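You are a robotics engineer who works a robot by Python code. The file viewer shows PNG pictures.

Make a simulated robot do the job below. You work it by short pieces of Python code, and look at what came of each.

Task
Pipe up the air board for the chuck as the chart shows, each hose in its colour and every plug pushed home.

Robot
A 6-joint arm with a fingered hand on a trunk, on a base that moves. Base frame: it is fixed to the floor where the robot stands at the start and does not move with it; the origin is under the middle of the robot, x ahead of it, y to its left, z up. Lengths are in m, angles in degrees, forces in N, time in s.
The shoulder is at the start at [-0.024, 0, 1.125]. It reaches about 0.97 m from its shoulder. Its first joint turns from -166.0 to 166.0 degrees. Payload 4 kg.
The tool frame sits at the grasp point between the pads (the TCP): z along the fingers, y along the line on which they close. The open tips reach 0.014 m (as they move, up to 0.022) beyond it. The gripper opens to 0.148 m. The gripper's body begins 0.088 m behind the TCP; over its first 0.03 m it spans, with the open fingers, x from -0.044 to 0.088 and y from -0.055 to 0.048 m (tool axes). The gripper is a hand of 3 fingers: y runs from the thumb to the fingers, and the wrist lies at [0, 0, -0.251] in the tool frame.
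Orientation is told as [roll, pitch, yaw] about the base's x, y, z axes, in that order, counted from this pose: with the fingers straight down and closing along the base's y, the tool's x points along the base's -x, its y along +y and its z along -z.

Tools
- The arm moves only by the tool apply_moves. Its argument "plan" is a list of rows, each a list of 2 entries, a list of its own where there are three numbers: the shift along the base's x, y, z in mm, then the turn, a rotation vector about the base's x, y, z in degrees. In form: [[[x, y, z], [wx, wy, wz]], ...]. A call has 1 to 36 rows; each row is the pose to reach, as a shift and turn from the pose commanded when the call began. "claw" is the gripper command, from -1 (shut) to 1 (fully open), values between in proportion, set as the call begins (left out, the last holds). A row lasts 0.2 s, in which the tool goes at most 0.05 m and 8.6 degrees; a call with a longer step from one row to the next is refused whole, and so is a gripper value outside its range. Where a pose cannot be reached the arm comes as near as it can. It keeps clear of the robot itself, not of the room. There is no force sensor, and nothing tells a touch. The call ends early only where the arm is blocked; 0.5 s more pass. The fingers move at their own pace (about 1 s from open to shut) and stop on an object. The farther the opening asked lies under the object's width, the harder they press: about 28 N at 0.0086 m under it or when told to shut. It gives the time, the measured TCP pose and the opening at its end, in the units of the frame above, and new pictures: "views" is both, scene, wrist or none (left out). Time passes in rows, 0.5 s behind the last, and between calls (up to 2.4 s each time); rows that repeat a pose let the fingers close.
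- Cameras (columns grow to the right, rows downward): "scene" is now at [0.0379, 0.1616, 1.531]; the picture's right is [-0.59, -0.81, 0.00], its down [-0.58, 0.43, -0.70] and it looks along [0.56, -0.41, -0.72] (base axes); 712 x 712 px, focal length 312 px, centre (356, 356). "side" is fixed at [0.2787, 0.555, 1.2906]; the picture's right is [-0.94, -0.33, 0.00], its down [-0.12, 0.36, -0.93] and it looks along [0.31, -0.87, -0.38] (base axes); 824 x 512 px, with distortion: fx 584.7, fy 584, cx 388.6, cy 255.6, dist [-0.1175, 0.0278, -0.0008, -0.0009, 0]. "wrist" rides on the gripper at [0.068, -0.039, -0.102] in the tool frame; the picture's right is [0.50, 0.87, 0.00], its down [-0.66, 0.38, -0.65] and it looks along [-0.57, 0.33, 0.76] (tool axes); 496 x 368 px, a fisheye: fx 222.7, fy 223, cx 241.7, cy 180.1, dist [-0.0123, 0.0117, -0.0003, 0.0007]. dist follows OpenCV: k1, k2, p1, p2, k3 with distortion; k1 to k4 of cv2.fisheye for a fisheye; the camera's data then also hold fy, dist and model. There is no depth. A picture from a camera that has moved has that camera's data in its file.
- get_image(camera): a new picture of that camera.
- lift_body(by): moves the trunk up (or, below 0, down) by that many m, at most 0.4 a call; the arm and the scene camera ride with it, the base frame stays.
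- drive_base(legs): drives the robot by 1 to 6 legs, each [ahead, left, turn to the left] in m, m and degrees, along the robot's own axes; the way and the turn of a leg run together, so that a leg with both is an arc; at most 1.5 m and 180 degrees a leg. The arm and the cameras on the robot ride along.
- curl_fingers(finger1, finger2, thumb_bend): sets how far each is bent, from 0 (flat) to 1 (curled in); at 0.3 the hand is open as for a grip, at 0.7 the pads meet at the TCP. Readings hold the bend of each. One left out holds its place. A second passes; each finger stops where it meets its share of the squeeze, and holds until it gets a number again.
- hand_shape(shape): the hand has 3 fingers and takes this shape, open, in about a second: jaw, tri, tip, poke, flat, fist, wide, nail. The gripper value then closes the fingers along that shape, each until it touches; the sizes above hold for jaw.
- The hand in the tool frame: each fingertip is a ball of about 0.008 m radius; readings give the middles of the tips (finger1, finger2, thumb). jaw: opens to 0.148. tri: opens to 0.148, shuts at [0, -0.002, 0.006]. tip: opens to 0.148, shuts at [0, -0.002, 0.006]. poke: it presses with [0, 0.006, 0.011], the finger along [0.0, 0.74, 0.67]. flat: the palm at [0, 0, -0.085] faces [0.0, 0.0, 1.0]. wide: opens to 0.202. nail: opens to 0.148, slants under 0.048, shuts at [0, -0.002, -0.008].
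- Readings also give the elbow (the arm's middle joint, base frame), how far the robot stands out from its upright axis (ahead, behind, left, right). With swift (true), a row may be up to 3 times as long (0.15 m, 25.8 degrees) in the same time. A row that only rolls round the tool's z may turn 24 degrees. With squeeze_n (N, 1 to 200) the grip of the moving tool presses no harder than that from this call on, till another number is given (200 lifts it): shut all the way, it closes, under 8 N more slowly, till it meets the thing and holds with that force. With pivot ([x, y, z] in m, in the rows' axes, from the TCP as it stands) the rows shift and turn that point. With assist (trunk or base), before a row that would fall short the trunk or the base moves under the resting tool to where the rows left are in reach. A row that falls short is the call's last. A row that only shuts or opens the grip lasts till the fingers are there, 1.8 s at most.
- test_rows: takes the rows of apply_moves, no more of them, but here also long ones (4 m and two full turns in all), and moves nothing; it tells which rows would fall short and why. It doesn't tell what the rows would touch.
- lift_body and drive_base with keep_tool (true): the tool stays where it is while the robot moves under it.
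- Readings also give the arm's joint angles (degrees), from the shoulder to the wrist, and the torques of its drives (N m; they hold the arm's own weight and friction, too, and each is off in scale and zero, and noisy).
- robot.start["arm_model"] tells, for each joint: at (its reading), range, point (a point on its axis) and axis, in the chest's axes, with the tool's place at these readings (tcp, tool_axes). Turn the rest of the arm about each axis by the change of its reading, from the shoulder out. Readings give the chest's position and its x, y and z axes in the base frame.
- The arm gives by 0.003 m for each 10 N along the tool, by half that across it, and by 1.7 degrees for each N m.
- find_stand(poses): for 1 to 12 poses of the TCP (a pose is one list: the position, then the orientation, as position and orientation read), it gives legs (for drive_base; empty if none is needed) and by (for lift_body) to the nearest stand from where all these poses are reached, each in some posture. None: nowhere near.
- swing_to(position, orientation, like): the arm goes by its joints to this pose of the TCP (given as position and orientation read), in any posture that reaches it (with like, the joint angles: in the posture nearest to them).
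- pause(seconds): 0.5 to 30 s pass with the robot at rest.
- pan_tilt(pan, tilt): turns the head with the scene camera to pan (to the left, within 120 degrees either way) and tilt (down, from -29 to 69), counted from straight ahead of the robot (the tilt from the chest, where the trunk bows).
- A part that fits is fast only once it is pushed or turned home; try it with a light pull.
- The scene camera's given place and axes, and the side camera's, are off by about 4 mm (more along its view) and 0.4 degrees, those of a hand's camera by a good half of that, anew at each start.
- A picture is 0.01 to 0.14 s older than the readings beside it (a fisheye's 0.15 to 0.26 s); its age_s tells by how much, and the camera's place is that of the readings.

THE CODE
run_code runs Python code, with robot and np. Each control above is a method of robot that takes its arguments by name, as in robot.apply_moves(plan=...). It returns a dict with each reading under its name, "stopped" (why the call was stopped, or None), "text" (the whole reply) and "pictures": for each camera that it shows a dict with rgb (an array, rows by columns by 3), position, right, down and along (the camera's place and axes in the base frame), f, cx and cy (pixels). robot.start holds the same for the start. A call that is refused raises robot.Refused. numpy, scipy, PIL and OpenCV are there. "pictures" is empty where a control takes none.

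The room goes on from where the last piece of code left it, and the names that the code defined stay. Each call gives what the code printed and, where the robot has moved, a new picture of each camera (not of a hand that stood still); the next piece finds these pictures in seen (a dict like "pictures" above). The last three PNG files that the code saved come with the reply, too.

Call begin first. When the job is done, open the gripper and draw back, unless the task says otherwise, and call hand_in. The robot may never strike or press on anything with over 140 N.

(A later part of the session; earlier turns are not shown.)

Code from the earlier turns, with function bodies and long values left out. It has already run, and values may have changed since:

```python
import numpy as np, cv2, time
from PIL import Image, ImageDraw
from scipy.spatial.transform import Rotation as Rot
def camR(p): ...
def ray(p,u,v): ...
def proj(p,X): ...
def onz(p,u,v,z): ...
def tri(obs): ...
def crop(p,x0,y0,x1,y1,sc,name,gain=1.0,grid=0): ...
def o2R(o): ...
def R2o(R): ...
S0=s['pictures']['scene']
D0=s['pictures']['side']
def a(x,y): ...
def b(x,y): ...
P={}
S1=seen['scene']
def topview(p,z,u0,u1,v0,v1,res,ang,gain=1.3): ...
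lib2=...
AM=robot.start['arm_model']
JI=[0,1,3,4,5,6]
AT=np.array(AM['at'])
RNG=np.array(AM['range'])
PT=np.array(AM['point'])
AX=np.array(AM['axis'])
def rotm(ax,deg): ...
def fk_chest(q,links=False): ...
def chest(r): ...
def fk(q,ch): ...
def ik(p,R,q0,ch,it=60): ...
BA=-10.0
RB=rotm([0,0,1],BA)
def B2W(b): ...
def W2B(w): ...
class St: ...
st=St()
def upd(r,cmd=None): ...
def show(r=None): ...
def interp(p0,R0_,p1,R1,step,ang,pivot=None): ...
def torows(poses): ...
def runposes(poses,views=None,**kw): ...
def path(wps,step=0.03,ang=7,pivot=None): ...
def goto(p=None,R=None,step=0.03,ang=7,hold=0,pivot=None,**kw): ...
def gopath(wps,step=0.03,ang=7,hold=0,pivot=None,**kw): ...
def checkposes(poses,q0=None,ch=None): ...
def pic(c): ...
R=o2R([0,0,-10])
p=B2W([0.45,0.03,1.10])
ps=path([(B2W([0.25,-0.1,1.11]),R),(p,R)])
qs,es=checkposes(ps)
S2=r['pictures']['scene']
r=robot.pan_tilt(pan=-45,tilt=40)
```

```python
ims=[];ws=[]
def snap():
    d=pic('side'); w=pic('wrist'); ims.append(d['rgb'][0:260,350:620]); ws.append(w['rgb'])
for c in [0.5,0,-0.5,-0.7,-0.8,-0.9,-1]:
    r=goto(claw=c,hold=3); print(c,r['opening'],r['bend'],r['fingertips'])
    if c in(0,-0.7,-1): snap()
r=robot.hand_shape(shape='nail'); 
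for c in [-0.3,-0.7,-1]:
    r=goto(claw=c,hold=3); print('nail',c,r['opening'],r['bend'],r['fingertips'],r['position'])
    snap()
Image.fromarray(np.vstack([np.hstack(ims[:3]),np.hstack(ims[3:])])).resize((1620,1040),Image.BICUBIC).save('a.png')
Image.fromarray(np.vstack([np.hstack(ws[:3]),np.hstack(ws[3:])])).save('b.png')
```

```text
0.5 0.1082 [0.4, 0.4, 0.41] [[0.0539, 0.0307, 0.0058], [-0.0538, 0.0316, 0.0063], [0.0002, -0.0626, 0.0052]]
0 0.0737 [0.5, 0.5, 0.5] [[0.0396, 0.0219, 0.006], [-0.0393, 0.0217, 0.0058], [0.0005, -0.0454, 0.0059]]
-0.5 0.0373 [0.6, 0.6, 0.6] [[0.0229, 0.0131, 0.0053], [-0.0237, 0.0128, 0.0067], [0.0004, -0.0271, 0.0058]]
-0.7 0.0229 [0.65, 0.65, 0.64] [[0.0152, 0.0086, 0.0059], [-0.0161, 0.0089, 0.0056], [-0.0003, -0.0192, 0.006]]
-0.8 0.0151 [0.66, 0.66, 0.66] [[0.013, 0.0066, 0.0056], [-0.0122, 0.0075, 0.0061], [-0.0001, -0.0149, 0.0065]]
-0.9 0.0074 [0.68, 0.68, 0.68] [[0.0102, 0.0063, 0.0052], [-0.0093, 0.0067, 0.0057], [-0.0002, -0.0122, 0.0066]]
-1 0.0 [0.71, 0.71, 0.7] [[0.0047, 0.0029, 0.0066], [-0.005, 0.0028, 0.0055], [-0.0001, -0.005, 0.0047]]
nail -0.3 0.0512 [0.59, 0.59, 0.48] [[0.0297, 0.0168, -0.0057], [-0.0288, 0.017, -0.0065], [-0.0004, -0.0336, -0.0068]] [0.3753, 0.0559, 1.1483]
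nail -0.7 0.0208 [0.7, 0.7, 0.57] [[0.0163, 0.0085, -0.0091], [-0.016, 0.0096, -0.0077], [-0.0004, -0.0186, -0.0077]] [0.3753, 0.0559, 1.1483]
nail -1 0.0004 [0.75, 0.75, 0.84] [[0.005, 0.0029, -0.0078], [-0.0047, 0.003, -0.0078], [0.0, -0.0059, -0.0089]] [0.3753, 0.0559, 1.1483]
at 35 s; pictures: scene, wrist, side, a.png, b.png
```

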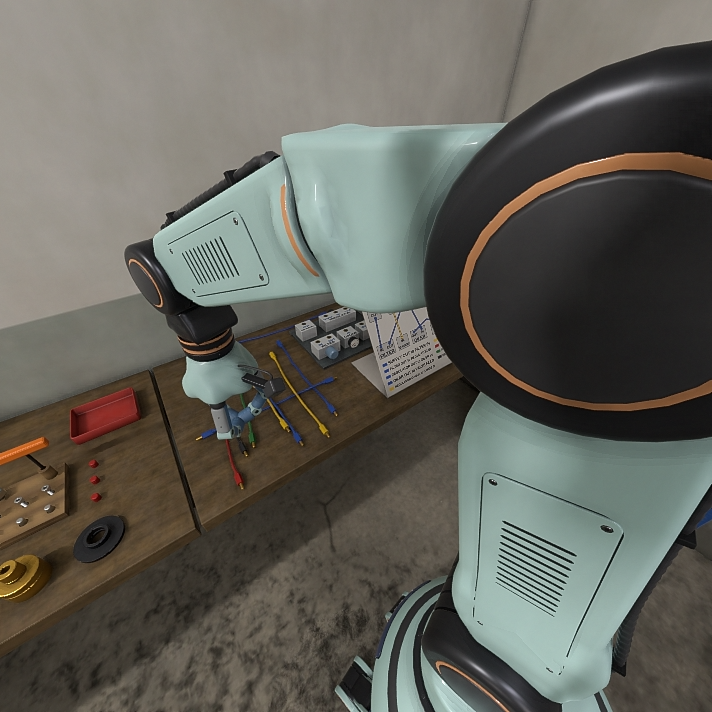

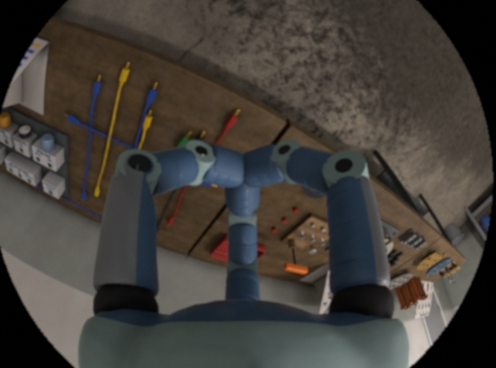

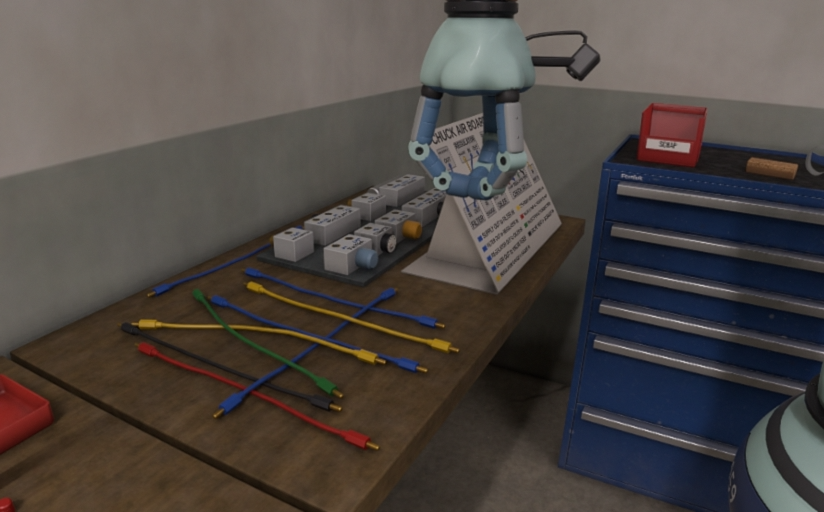

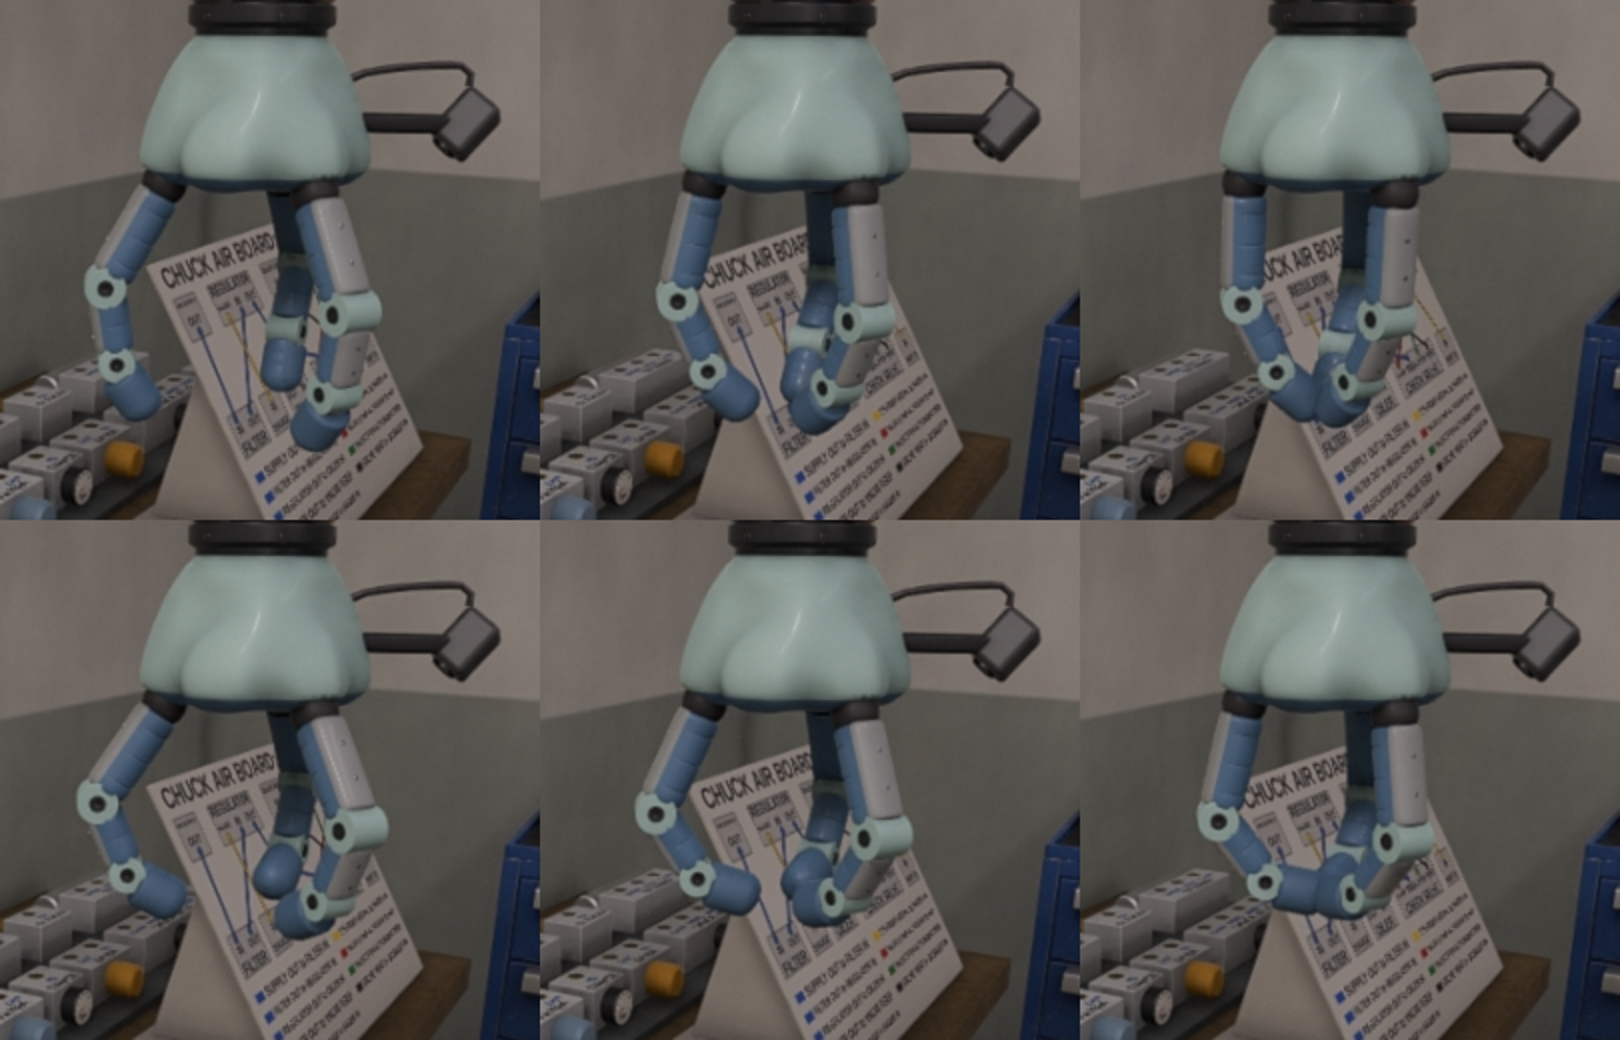

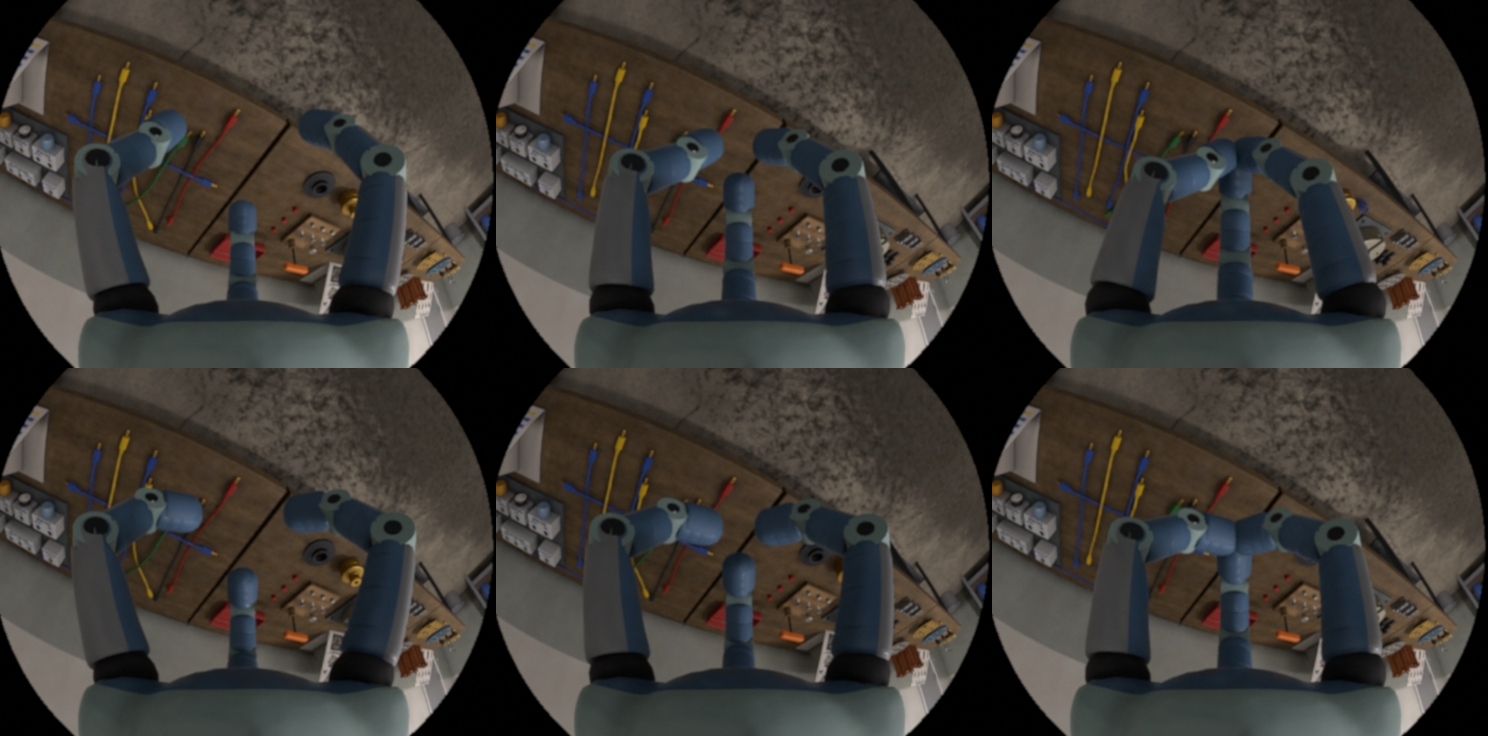

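```python
r=robot.hand_shape(shape='jaw'); upd(r,(st.cp,st.cR))
for uv in [(731,490),(735,460),(745,435),(770,408),(806,395)]:
    o,d=ray(D0,*uv); t=-((o[:2]-[-0.05,0])@d[:2])/(d[:2]@d[:2]); print(uv,o+t*d)
print(W2B(onz(P[(0,69)],504,290,0.864)))
r=goto(B2W([0.47,-0.06,0.93]),o2R([0,0,-10]),claw=0.6,hold=2,views='both'); show()
crop(r['pictures']['wrist'],100,40,400,300,4,'a.png',gain=1.6)
crop(r['pictures']['side'],280,280,500,460,5,'b.png',gain=1.4)
```

```text
(731, 490) [ 0.0629 -0.0409  0.7938]
(735, 460) [ 0.0689 -0.0418  0.837 ]
(745, 435) [ 0.0671 -0.0415  0.8734]
(770, 408) [ 0.0519 -0.0389  0.9152]
(806, 395) [ 0.0243 -0.0322  0.9419]
[ 0.4653 -0.0653  0.864 ]
t 38.2 B [ 0.4702 -0.0591  0.9283] ori [0.1, 0.2, -9.9] open 0.1163 bend [0.38, 0.38, 0.39] q [16.7, 26.8, 0.0, 104.7, 3.5, 41.5, -99.2] stop None
Traceback (most recent call last):
  File "code8", line 7, in <module>
    crop(r['pictures']['side'],280,280,500,460,5,'b.png',gain=1.4)
         ~~~~~~~~~~~~~^^^^^^^^
KeyError: 'side'
at 38 s; pictures: scene, wrist, side, a.png
```

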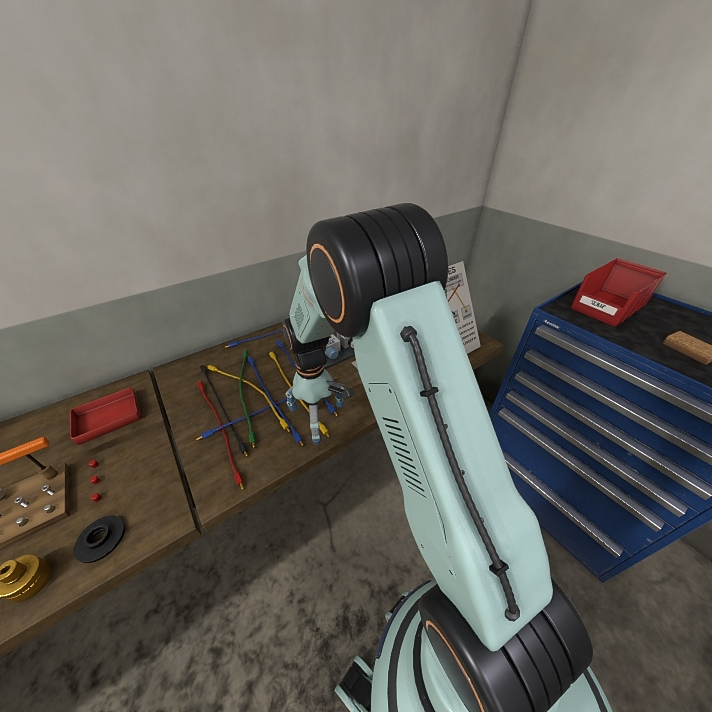

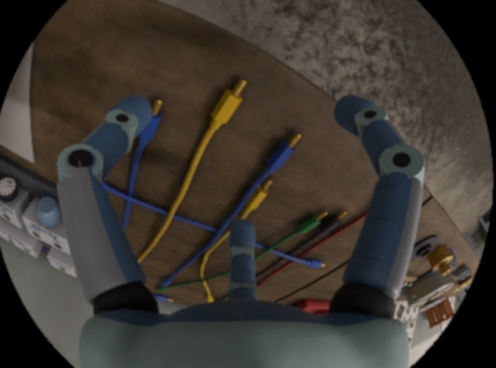

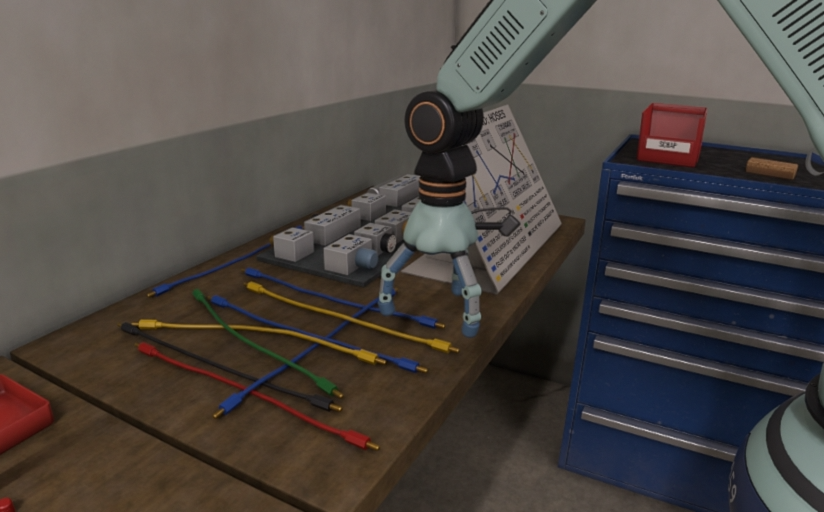

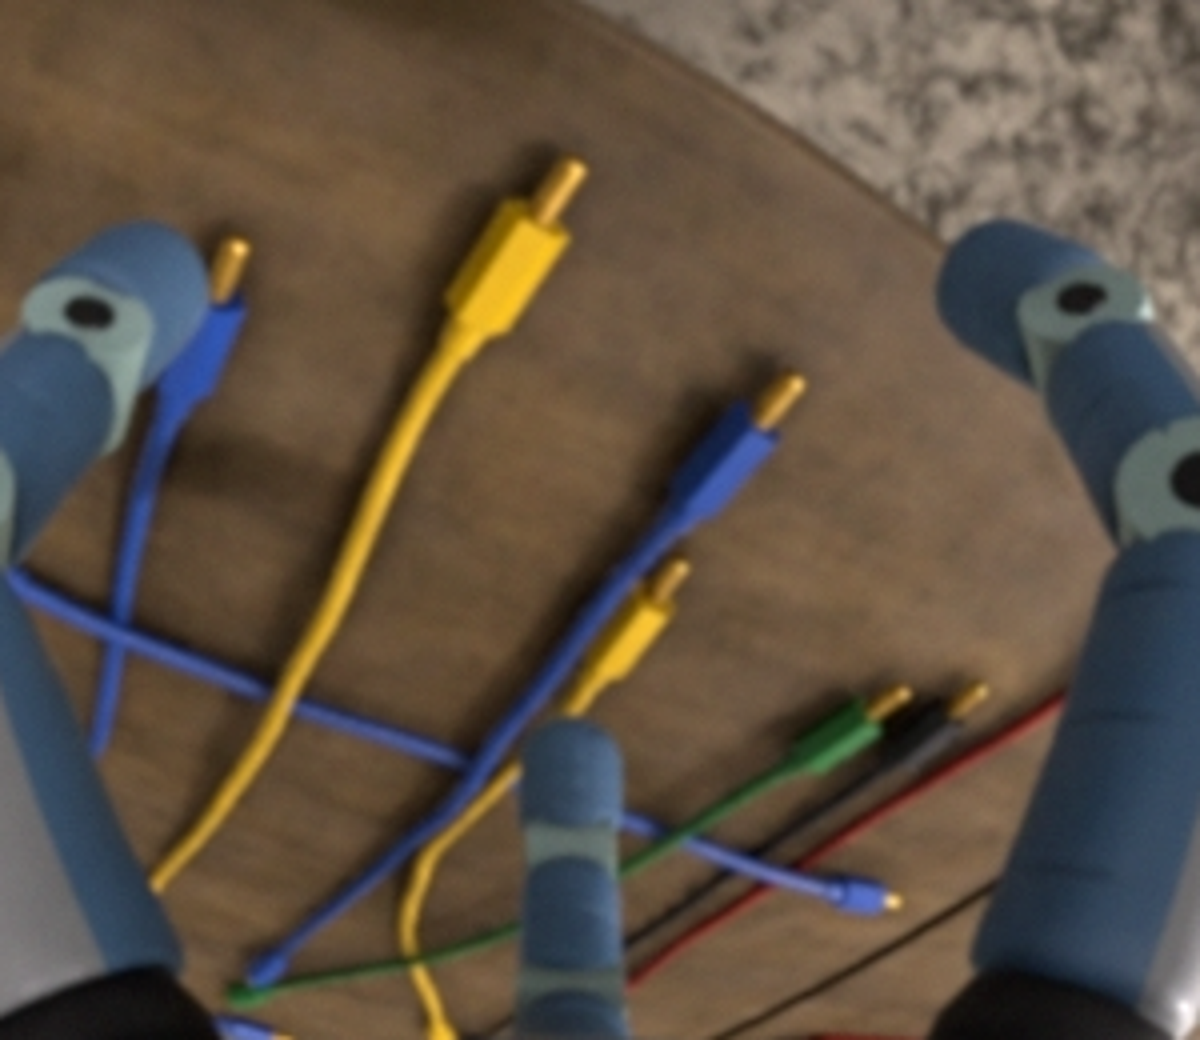

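```python
lib3=r'''
CAMP=np.array([0.068,-0.039,-0.102])
def wpic():
    r=robot.get_image(camera='wrist'); p=r['pictures']['wrist']; p=dict(p); p['tp']=np.array(r['position']); p['tR']=o2R(r['orientation']); p['tips']=np.array(r['fingertips']); p['q']=r['joint angles']; return p
'''
exec(lib3)
WP=[]
for b,o in [([0.49,-0.06,0.895],[0,0,-10]),([0.48,-0.06,0.895],[0,0,50]),([0.47,-0.06,0.895],[0,0,-70])]:
    goto(B2W(b),o2R(o),claw=1,hold=2); show(); w=wpic(); WP.append(w)
    print(w['tR'].T@(w['position']-w['tp']), (camR(w)@w['tR']))
for i,w in enumerate(WP):
    c=proj(w,B2W([0.48,-0.065,0.864])).astype(int); print(c)
    crop(w,max(c[0]-60,0),max(c[1]-60,0),c[0]+60,c[1]+60,8,f'p{i}.png',gain=1.5,grid=10)
```

```text
t 39.0 B [ 0.4904 -0.0602  0.893 ] ori [0.1, 0.2, -9.9] open 0.1464 bend [0.3, 0.3, 0.31] q [16.4, 32.8, 0.0, 100.7, 3.5, 39.5, -99.0] stop None
Traceback (most recent call last):
  File "code9", line 9, in <module>
    goto(B2W(b),o2R(o),claw=1,hold=2); show(); w=wpic(); WP.append(w)
                                                 ~~~~^^
KeyError: 'position'
at 39 s; pictures: scene, wrist, side
```

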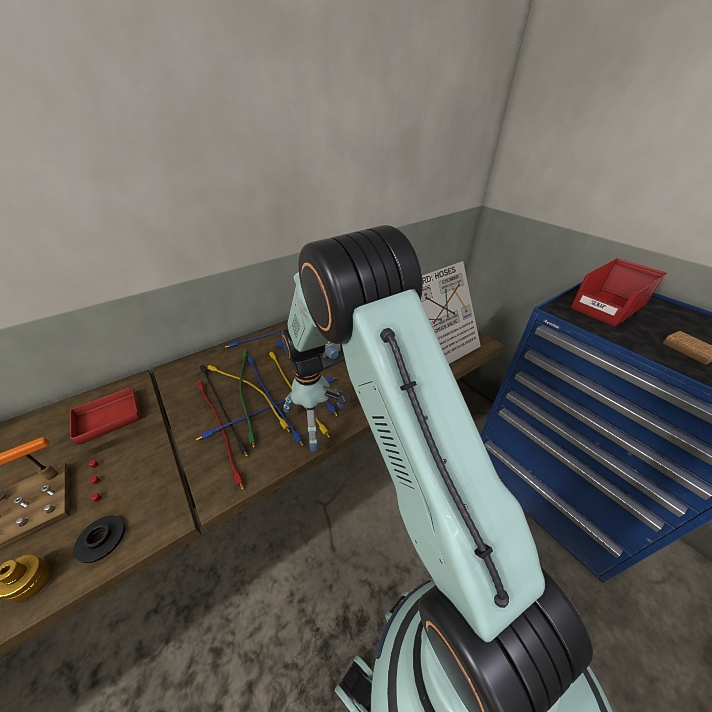

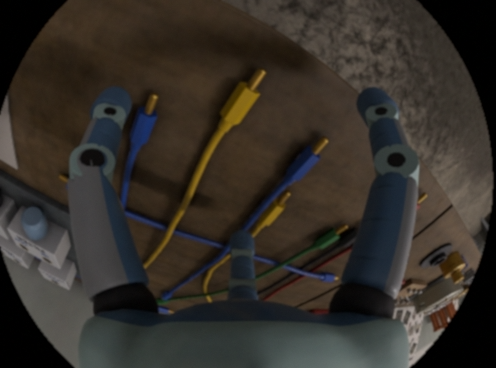

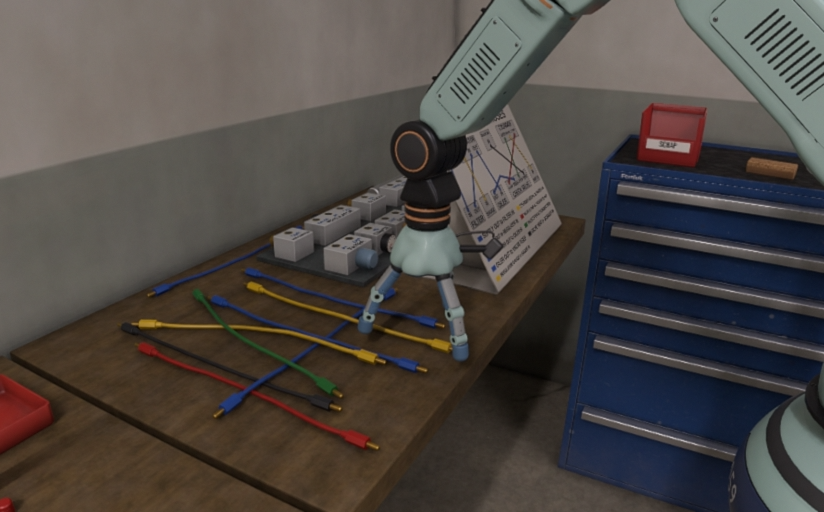

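```python
print(robot.get_image(camera='wrist').keys())
lib3=r'''
def wpic(r=None):
    if r is None:
        r=robot.apply_moves(plan=[[[0,0,0],[0,0,0]]],views='wrist'); upd(r,(st.cp,st.cR))
    p=dict(r['pictures']['wrist']); p['tp']=np.array(r['position']); p['tR']=o2R(r['orientation']); p['tips']=np.array(r['fingertips']); p['q']=r['joint angles']; return p
'''
exec(lib3)
WP=[]
for b,o in [([0.49,-0.06,0.895],[0,0,-10]),([0.48,-0.06,0.895],[0,0,50]),([0.47,-0.06,0.895],[0,0,-70])]:
    goto(B2W(b),o2R(o),claw=1,hold=2); show(); w=wpic(); WP.append(w); show()
    print(w['tR'].T@(w['position']-w['tp']), (camR(w)@w['tR']))
for i,w in enumerate(WP):
    c=proj(w,B2W([0.48,-0.065,0.864])).astype(int); print(c)
    crop(w,max(c[0]-60,0),max(c[1]-60,0),c[0]+60,c[1]+60,8,f'p{i}.png',gain=1.5,grid=10)
```

```text
dict_keys(['stopped', 'text', 'taken', 'pictures'])
t 39.7 B [ 0.4903 -0.0602  0.8931] ori [0.1, 0.1, -9.9] open 0.1464 bend [0.3, 0.3, 0.31] q [16.4, 32.7, 0.0, 100.8, 3.5, 39.4, -99.0] stop None
t 40.0 B [ 0.4903 -0.0602  0.8931] ori [0.1, 0.1, -9.9] open 0.1464 bend [0.3, 0.3, 0.31] q [16.4, 32.7, 0.0, 100.8, 3.5, 39.4, -99.0] stop None
[ 0.0663 -0.0395 -0.1025] [[ 0.4982  0.8671 -0.0014]
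 [-0.6564  0.376  -0.654 ]
 [-0.5666  0.3269  0.7565]]
t 42.3 B [ 0.4814 -0.0606  0.8934] ori [0.2, 0.2, 50.2] open 0.1464 bend [0.3, 0.3, 0.31] q [16.5, 31.7, 0.0, 102.8, 3.3, 38.5, -159.2] stop None
t 42.6 B [ 0.4814 -0.0605  0.8933] ori [0.1, 0.2, 50.1] open 0.1464 bend [0.3, 0.3, 0.31] q [16.5, 31.7, 0.0, 102.8, 3.3, 38.5, -159.1] stop None
[ 0.0684 -0.0394 -0.1034] [[ 0.5003  0.8659 -0.0007]
 [-0.6554  0.3782 -0.6538]
 [-0.5659  0.3276  0.7566]]
t 46.8 B [ 0.4695 -0.06    0.894 ] ori [0.0, -0.1, -69.9] open 0.1464 bend [0.3, 0.3, 0.31] q [16.6, 30.4, 0.0, 105.3, 3.4, 37.0, -39.3] stop None
t 47.1 B [ 0.4695 -0.0599  0.894 ] ori [0.0, -0.1, -69.9] open 0.1464 bend [0.3, 0.3, 0.31] q [16.6, 30.4, 0.0, 105.3, 3.4, 37.0, -39.3] stop None
[ 0.0683 -0.0376 -0.1022] [[ 0.5013  0.8653  0.0028]
 [-0.6547  0.3812 -0.6529]
 [-0.5659  0.3254  0.7575]]
[244 124]
[243 135]
[240 154]
at 47 s; pictures: scene, wrist, side, p0.png, p1.png, p2.png
```

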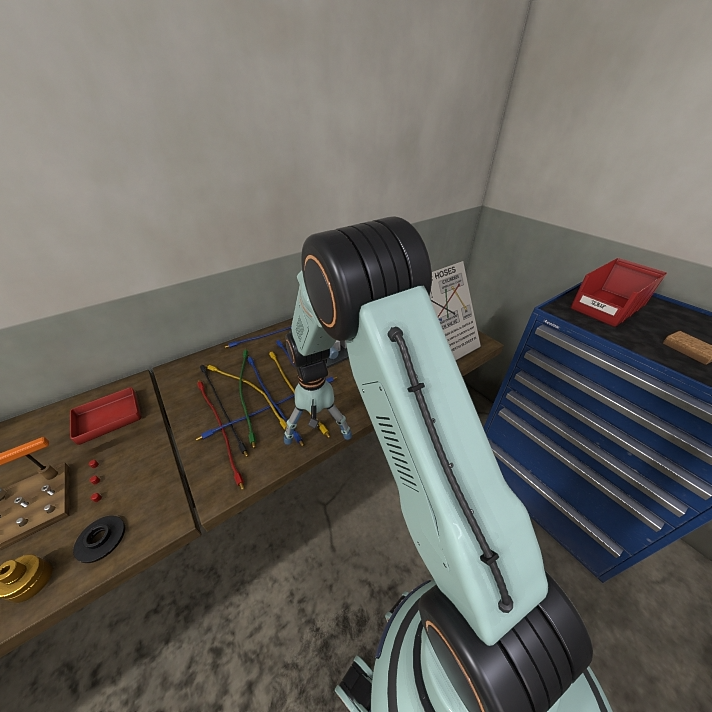

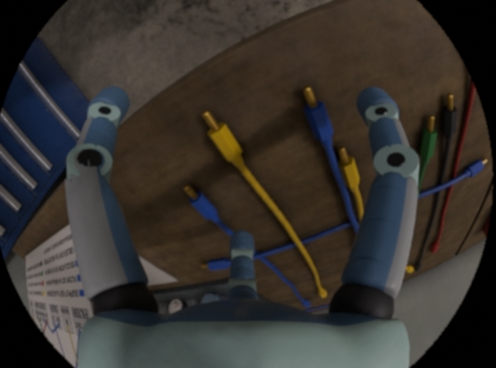

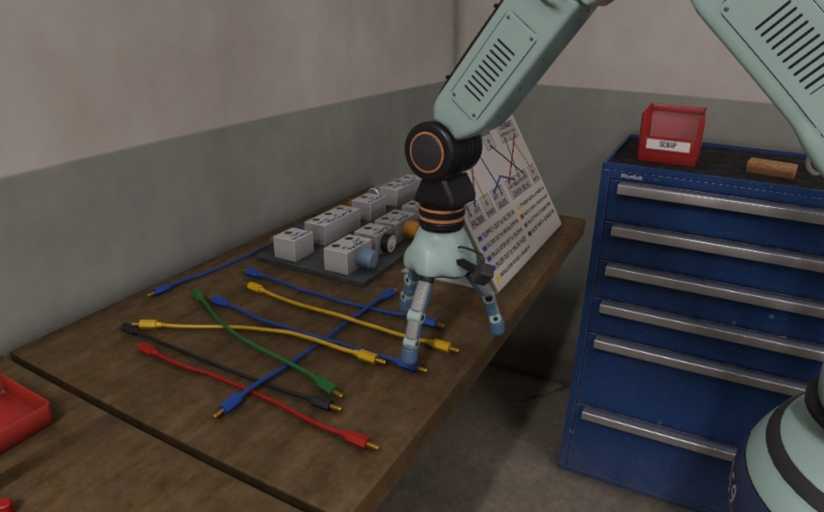

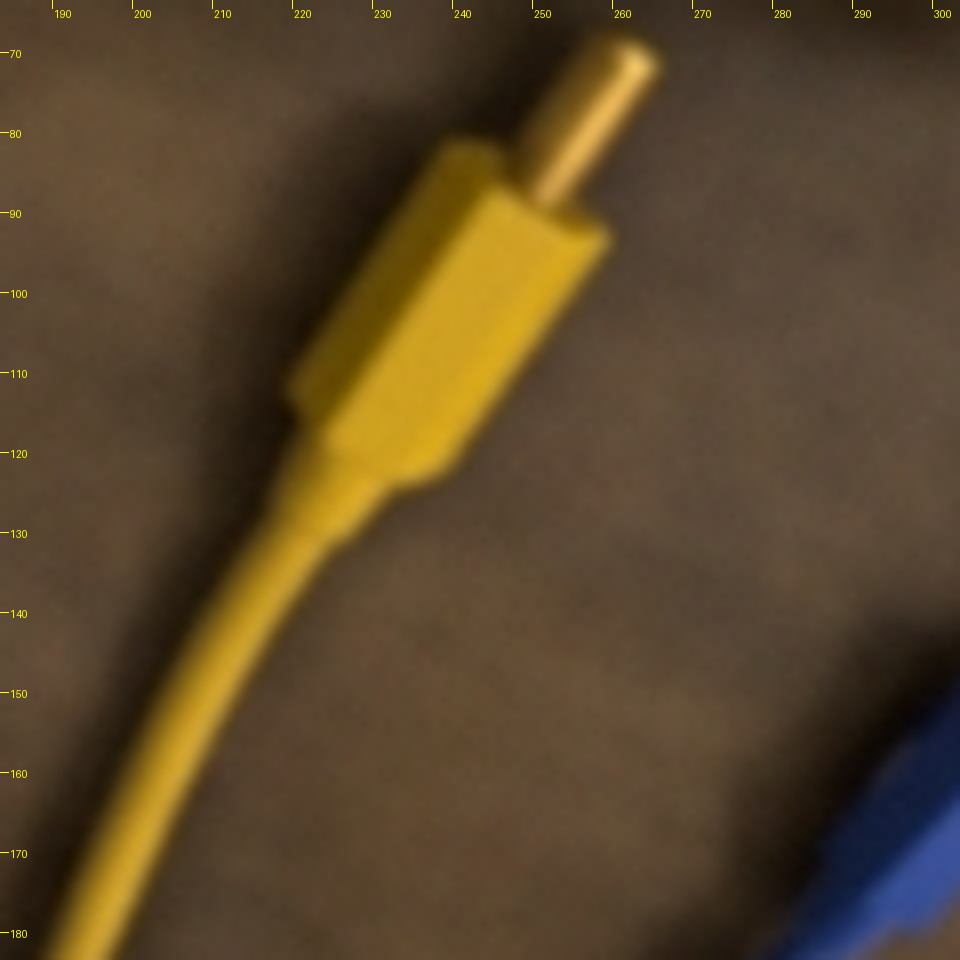

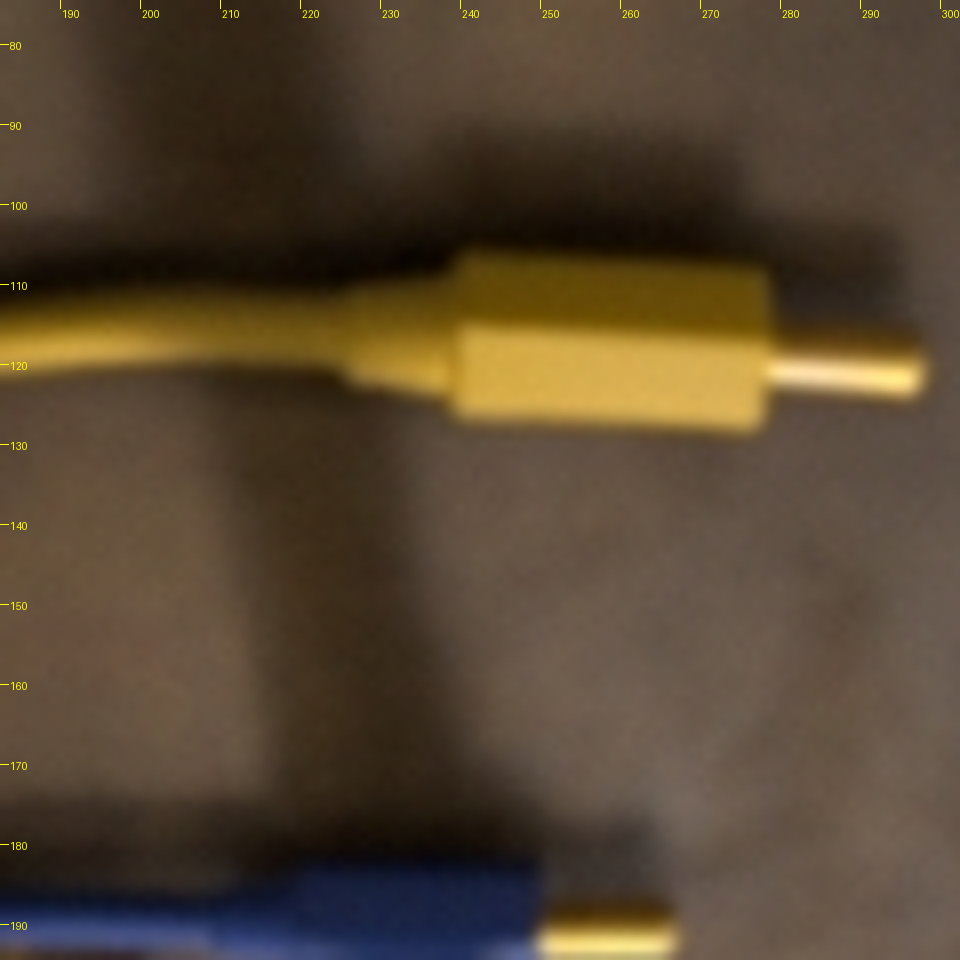

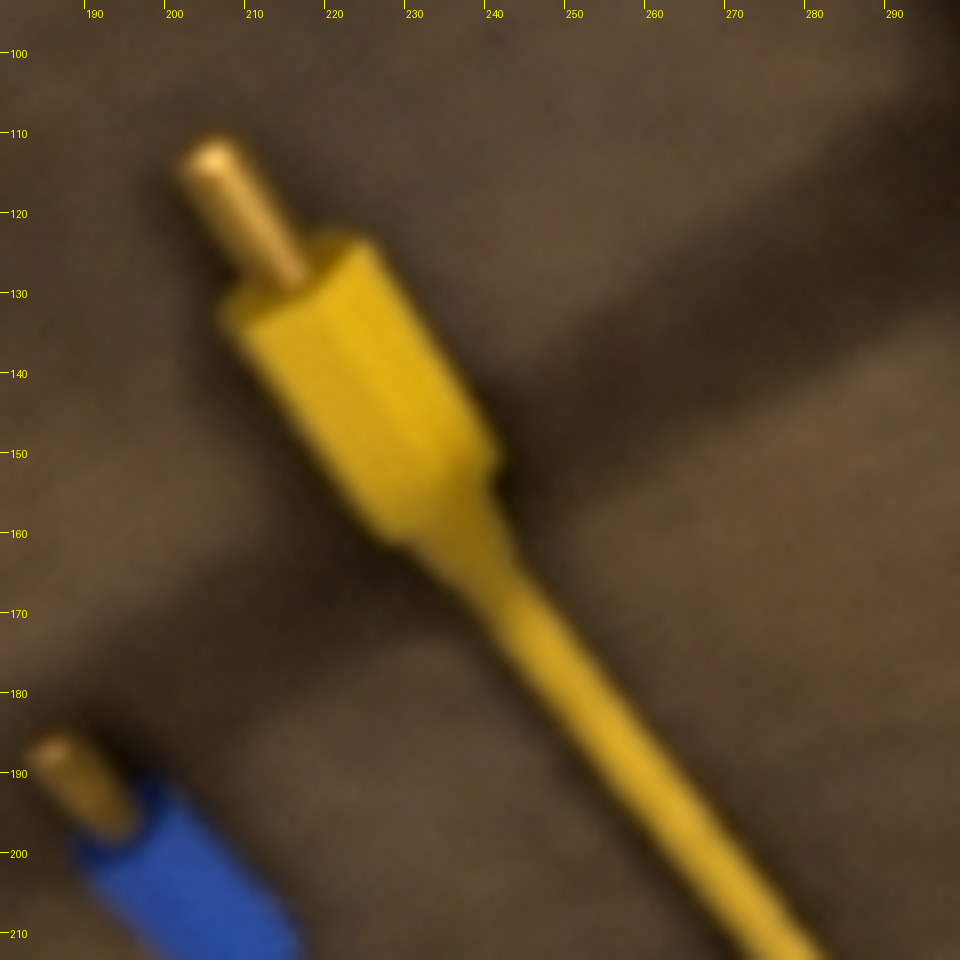

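```python
goto(B2W([0.44,0.0,1.10]),o2R([0,0,-10]),claw=0.3); show()
lib4=r'''
def base_now():
    x,y,h=st.r['robot x, y, heading']; return W2B([x,y,0])[:2],h-BA
def drive_to(u,v,h=0,keep=False):
    x,y,hd=st.r['robot x, y, heading']; T=B2W([u,v,0]); d=T[:2]-[x,y]
    dh=(h+BA)-hd; a=np.radians(hd); loc=np.array([[np.cos(a),np.sin(a)],[-np.sin(a),np.cos(a)]])@d
    legs=[]
    if abs(dh)>1.5:
        legs.append([0,0,float(dh)]); a=np.radians(h+BA); loc=np.array([[np.cos(a),np.sin(a)],[-np.sin(a),np.cos(a)]])@d
    legs.append([float(loc[0]),float(loc[1]),0.])
    r=robot.drive_base(legs=legs,keep_tool=True) if keep else robot.drive_base(legs=legs)
    upd(r); print('base',base_now(),r['stopped'],'chest',W2B(r['chest position']),r['stands out']); return r
'''
exec(lib4)
r=drive_to(0.15,-0.1,0); show()
r=robot.pan_tilt(pan=-10,tilt=65); upd(r,(st.cp,st.cR))
```

```text
t 49.4 B [0.4397 0.0007 1.0982] ori [0.1, -0.1, -9.9] open 0.0953 bend [0.44, 0.44, 0.45] q [10.1, 8.5, 0.0, 101.5, 1.5, 62.4, -90.9] stop None
base (array([ 0.1548, -0.0968]), 0.1999999999999993) None chest [ 0.1028 -0.1006  1.1296] [0.513, 0.277, 0.361, 0.26]
t 52.0 B [ 0.5899 -0.1756  1.0979] ori [0.1, 0.0, -19.9] open 0.0953 bend [0.44, 0.44, 0.45] q [10.2, 8.6, 0.0, 101.5, 1.6, 62.5, -90.8] stop None
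at 53 s; pictures: scene, wrist, side
```

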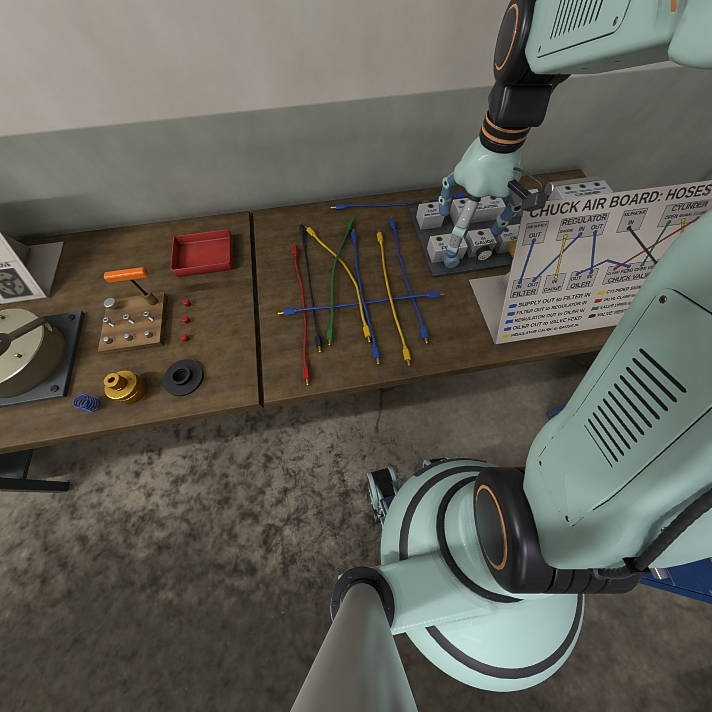

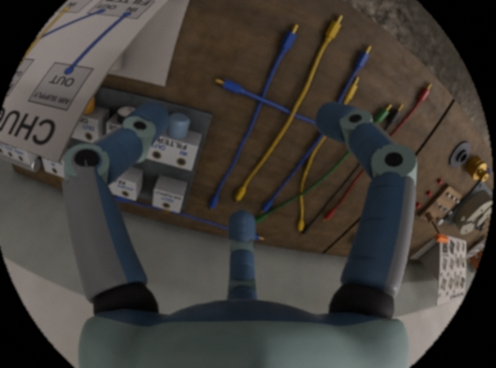

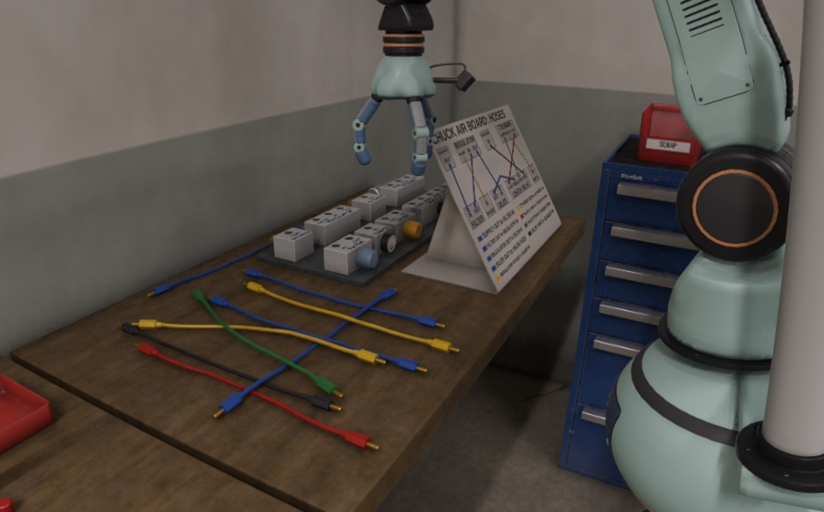

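```python
goto(B2W([0.56,-0.12,1.10])); goto(B2W([0.56,-0.12,1.19]),o2R([0,0,-10])); show()
r=drive_to(0.26,-0.30,0); show()
r=robot.pan_tilt(pan=-15,tilt=65); upd(r,(st.cp,st.cR))
```

```text
t 55.5 B [ 0.5566 -0.1196  1.1896] ori [0.0, -0.1, -10.2] open 0.0953 bend [0.44, 0.44, 0.45] q [3.2, -0.9, 0.0, 98.3, 0.5, 74.8, -92.8] stop None
base (array([ 0.2608, -0.3059]), 0.1999999999999993) None chest [ 0.2056 -0.3046  1.1292] [0.476, 0.278, 0.343, 0.26]
t 58.2 B [ 0.6619 -0.324   1.1905] ori [0.1, -0.2, -9.8] open 0.0953 bend [0.44, 0.44, 0.45] q [3.1, -0.8, 0.0, 98.2, 0.5, 74.8, -93.2] stop None
at 59 s; pictures: scene, wrist, side
```

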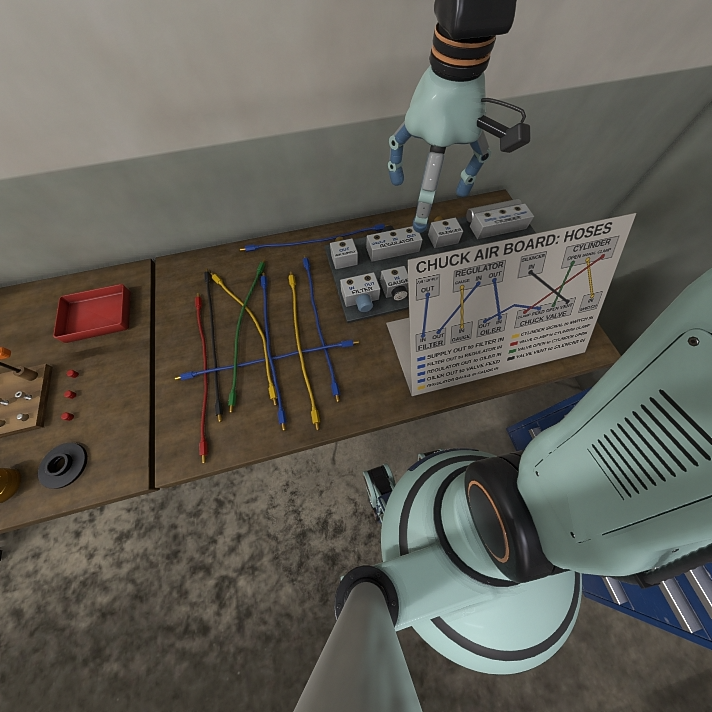

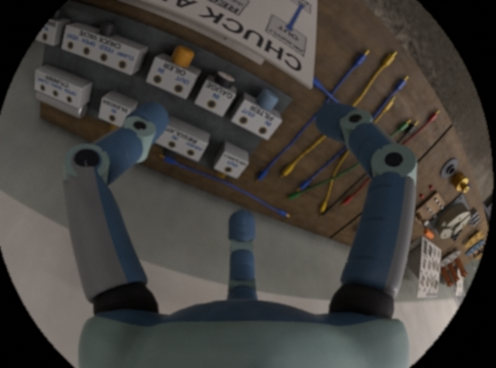

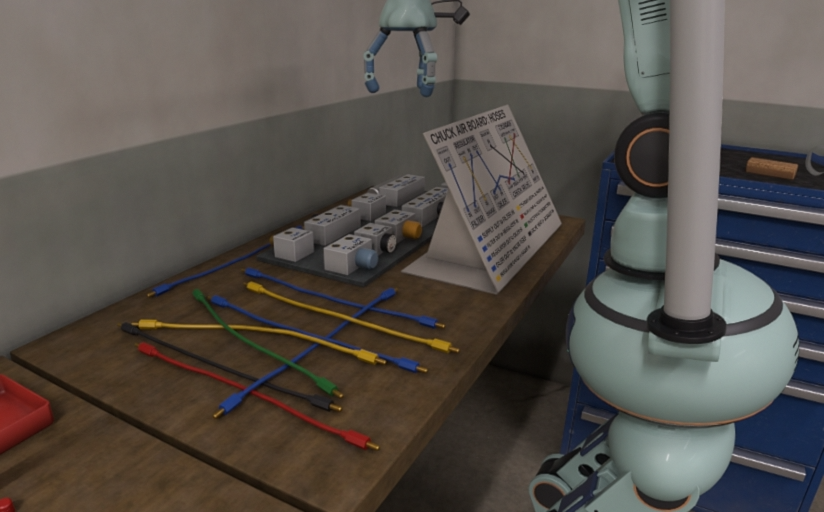

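```python
r=robot.pan_tilt(pan=5,tilt=55); upd(r,(st.cp,st.cR)); S4=r['pictures']['scene']
S5=seen['scene']
crop(S4,440,240,712,500,5,'a.png',gain=1.2)
crop(S5,320,190,560,330,6,'b.png',gain=1.2,grid=20)
for uv in [(566,330),(569,355)]:
    o,d=ray(seen['side'],*uv); o=W2B(o); d=W2B(d); t=-((o[:2]-[0.2,-0.305])@d[:2])/(d[:2]@d[:2]); print(uv,o+t*d)
for uv in [(408,261),(635,213)]: print(W2B(onz(S5,*uv,1.121)))
```

```text
(566, 330) [ 0.332  -0.2818  0.8144]
(569, 355) [ 0.3217 -0.2851  0.767 ]
[ 0.6053 -0.2787  1.121 ]
[ 0.6071 -0.6947  1.121 ]
at 60 s; pictures: scene, wrist, side, a.png, b.png
```

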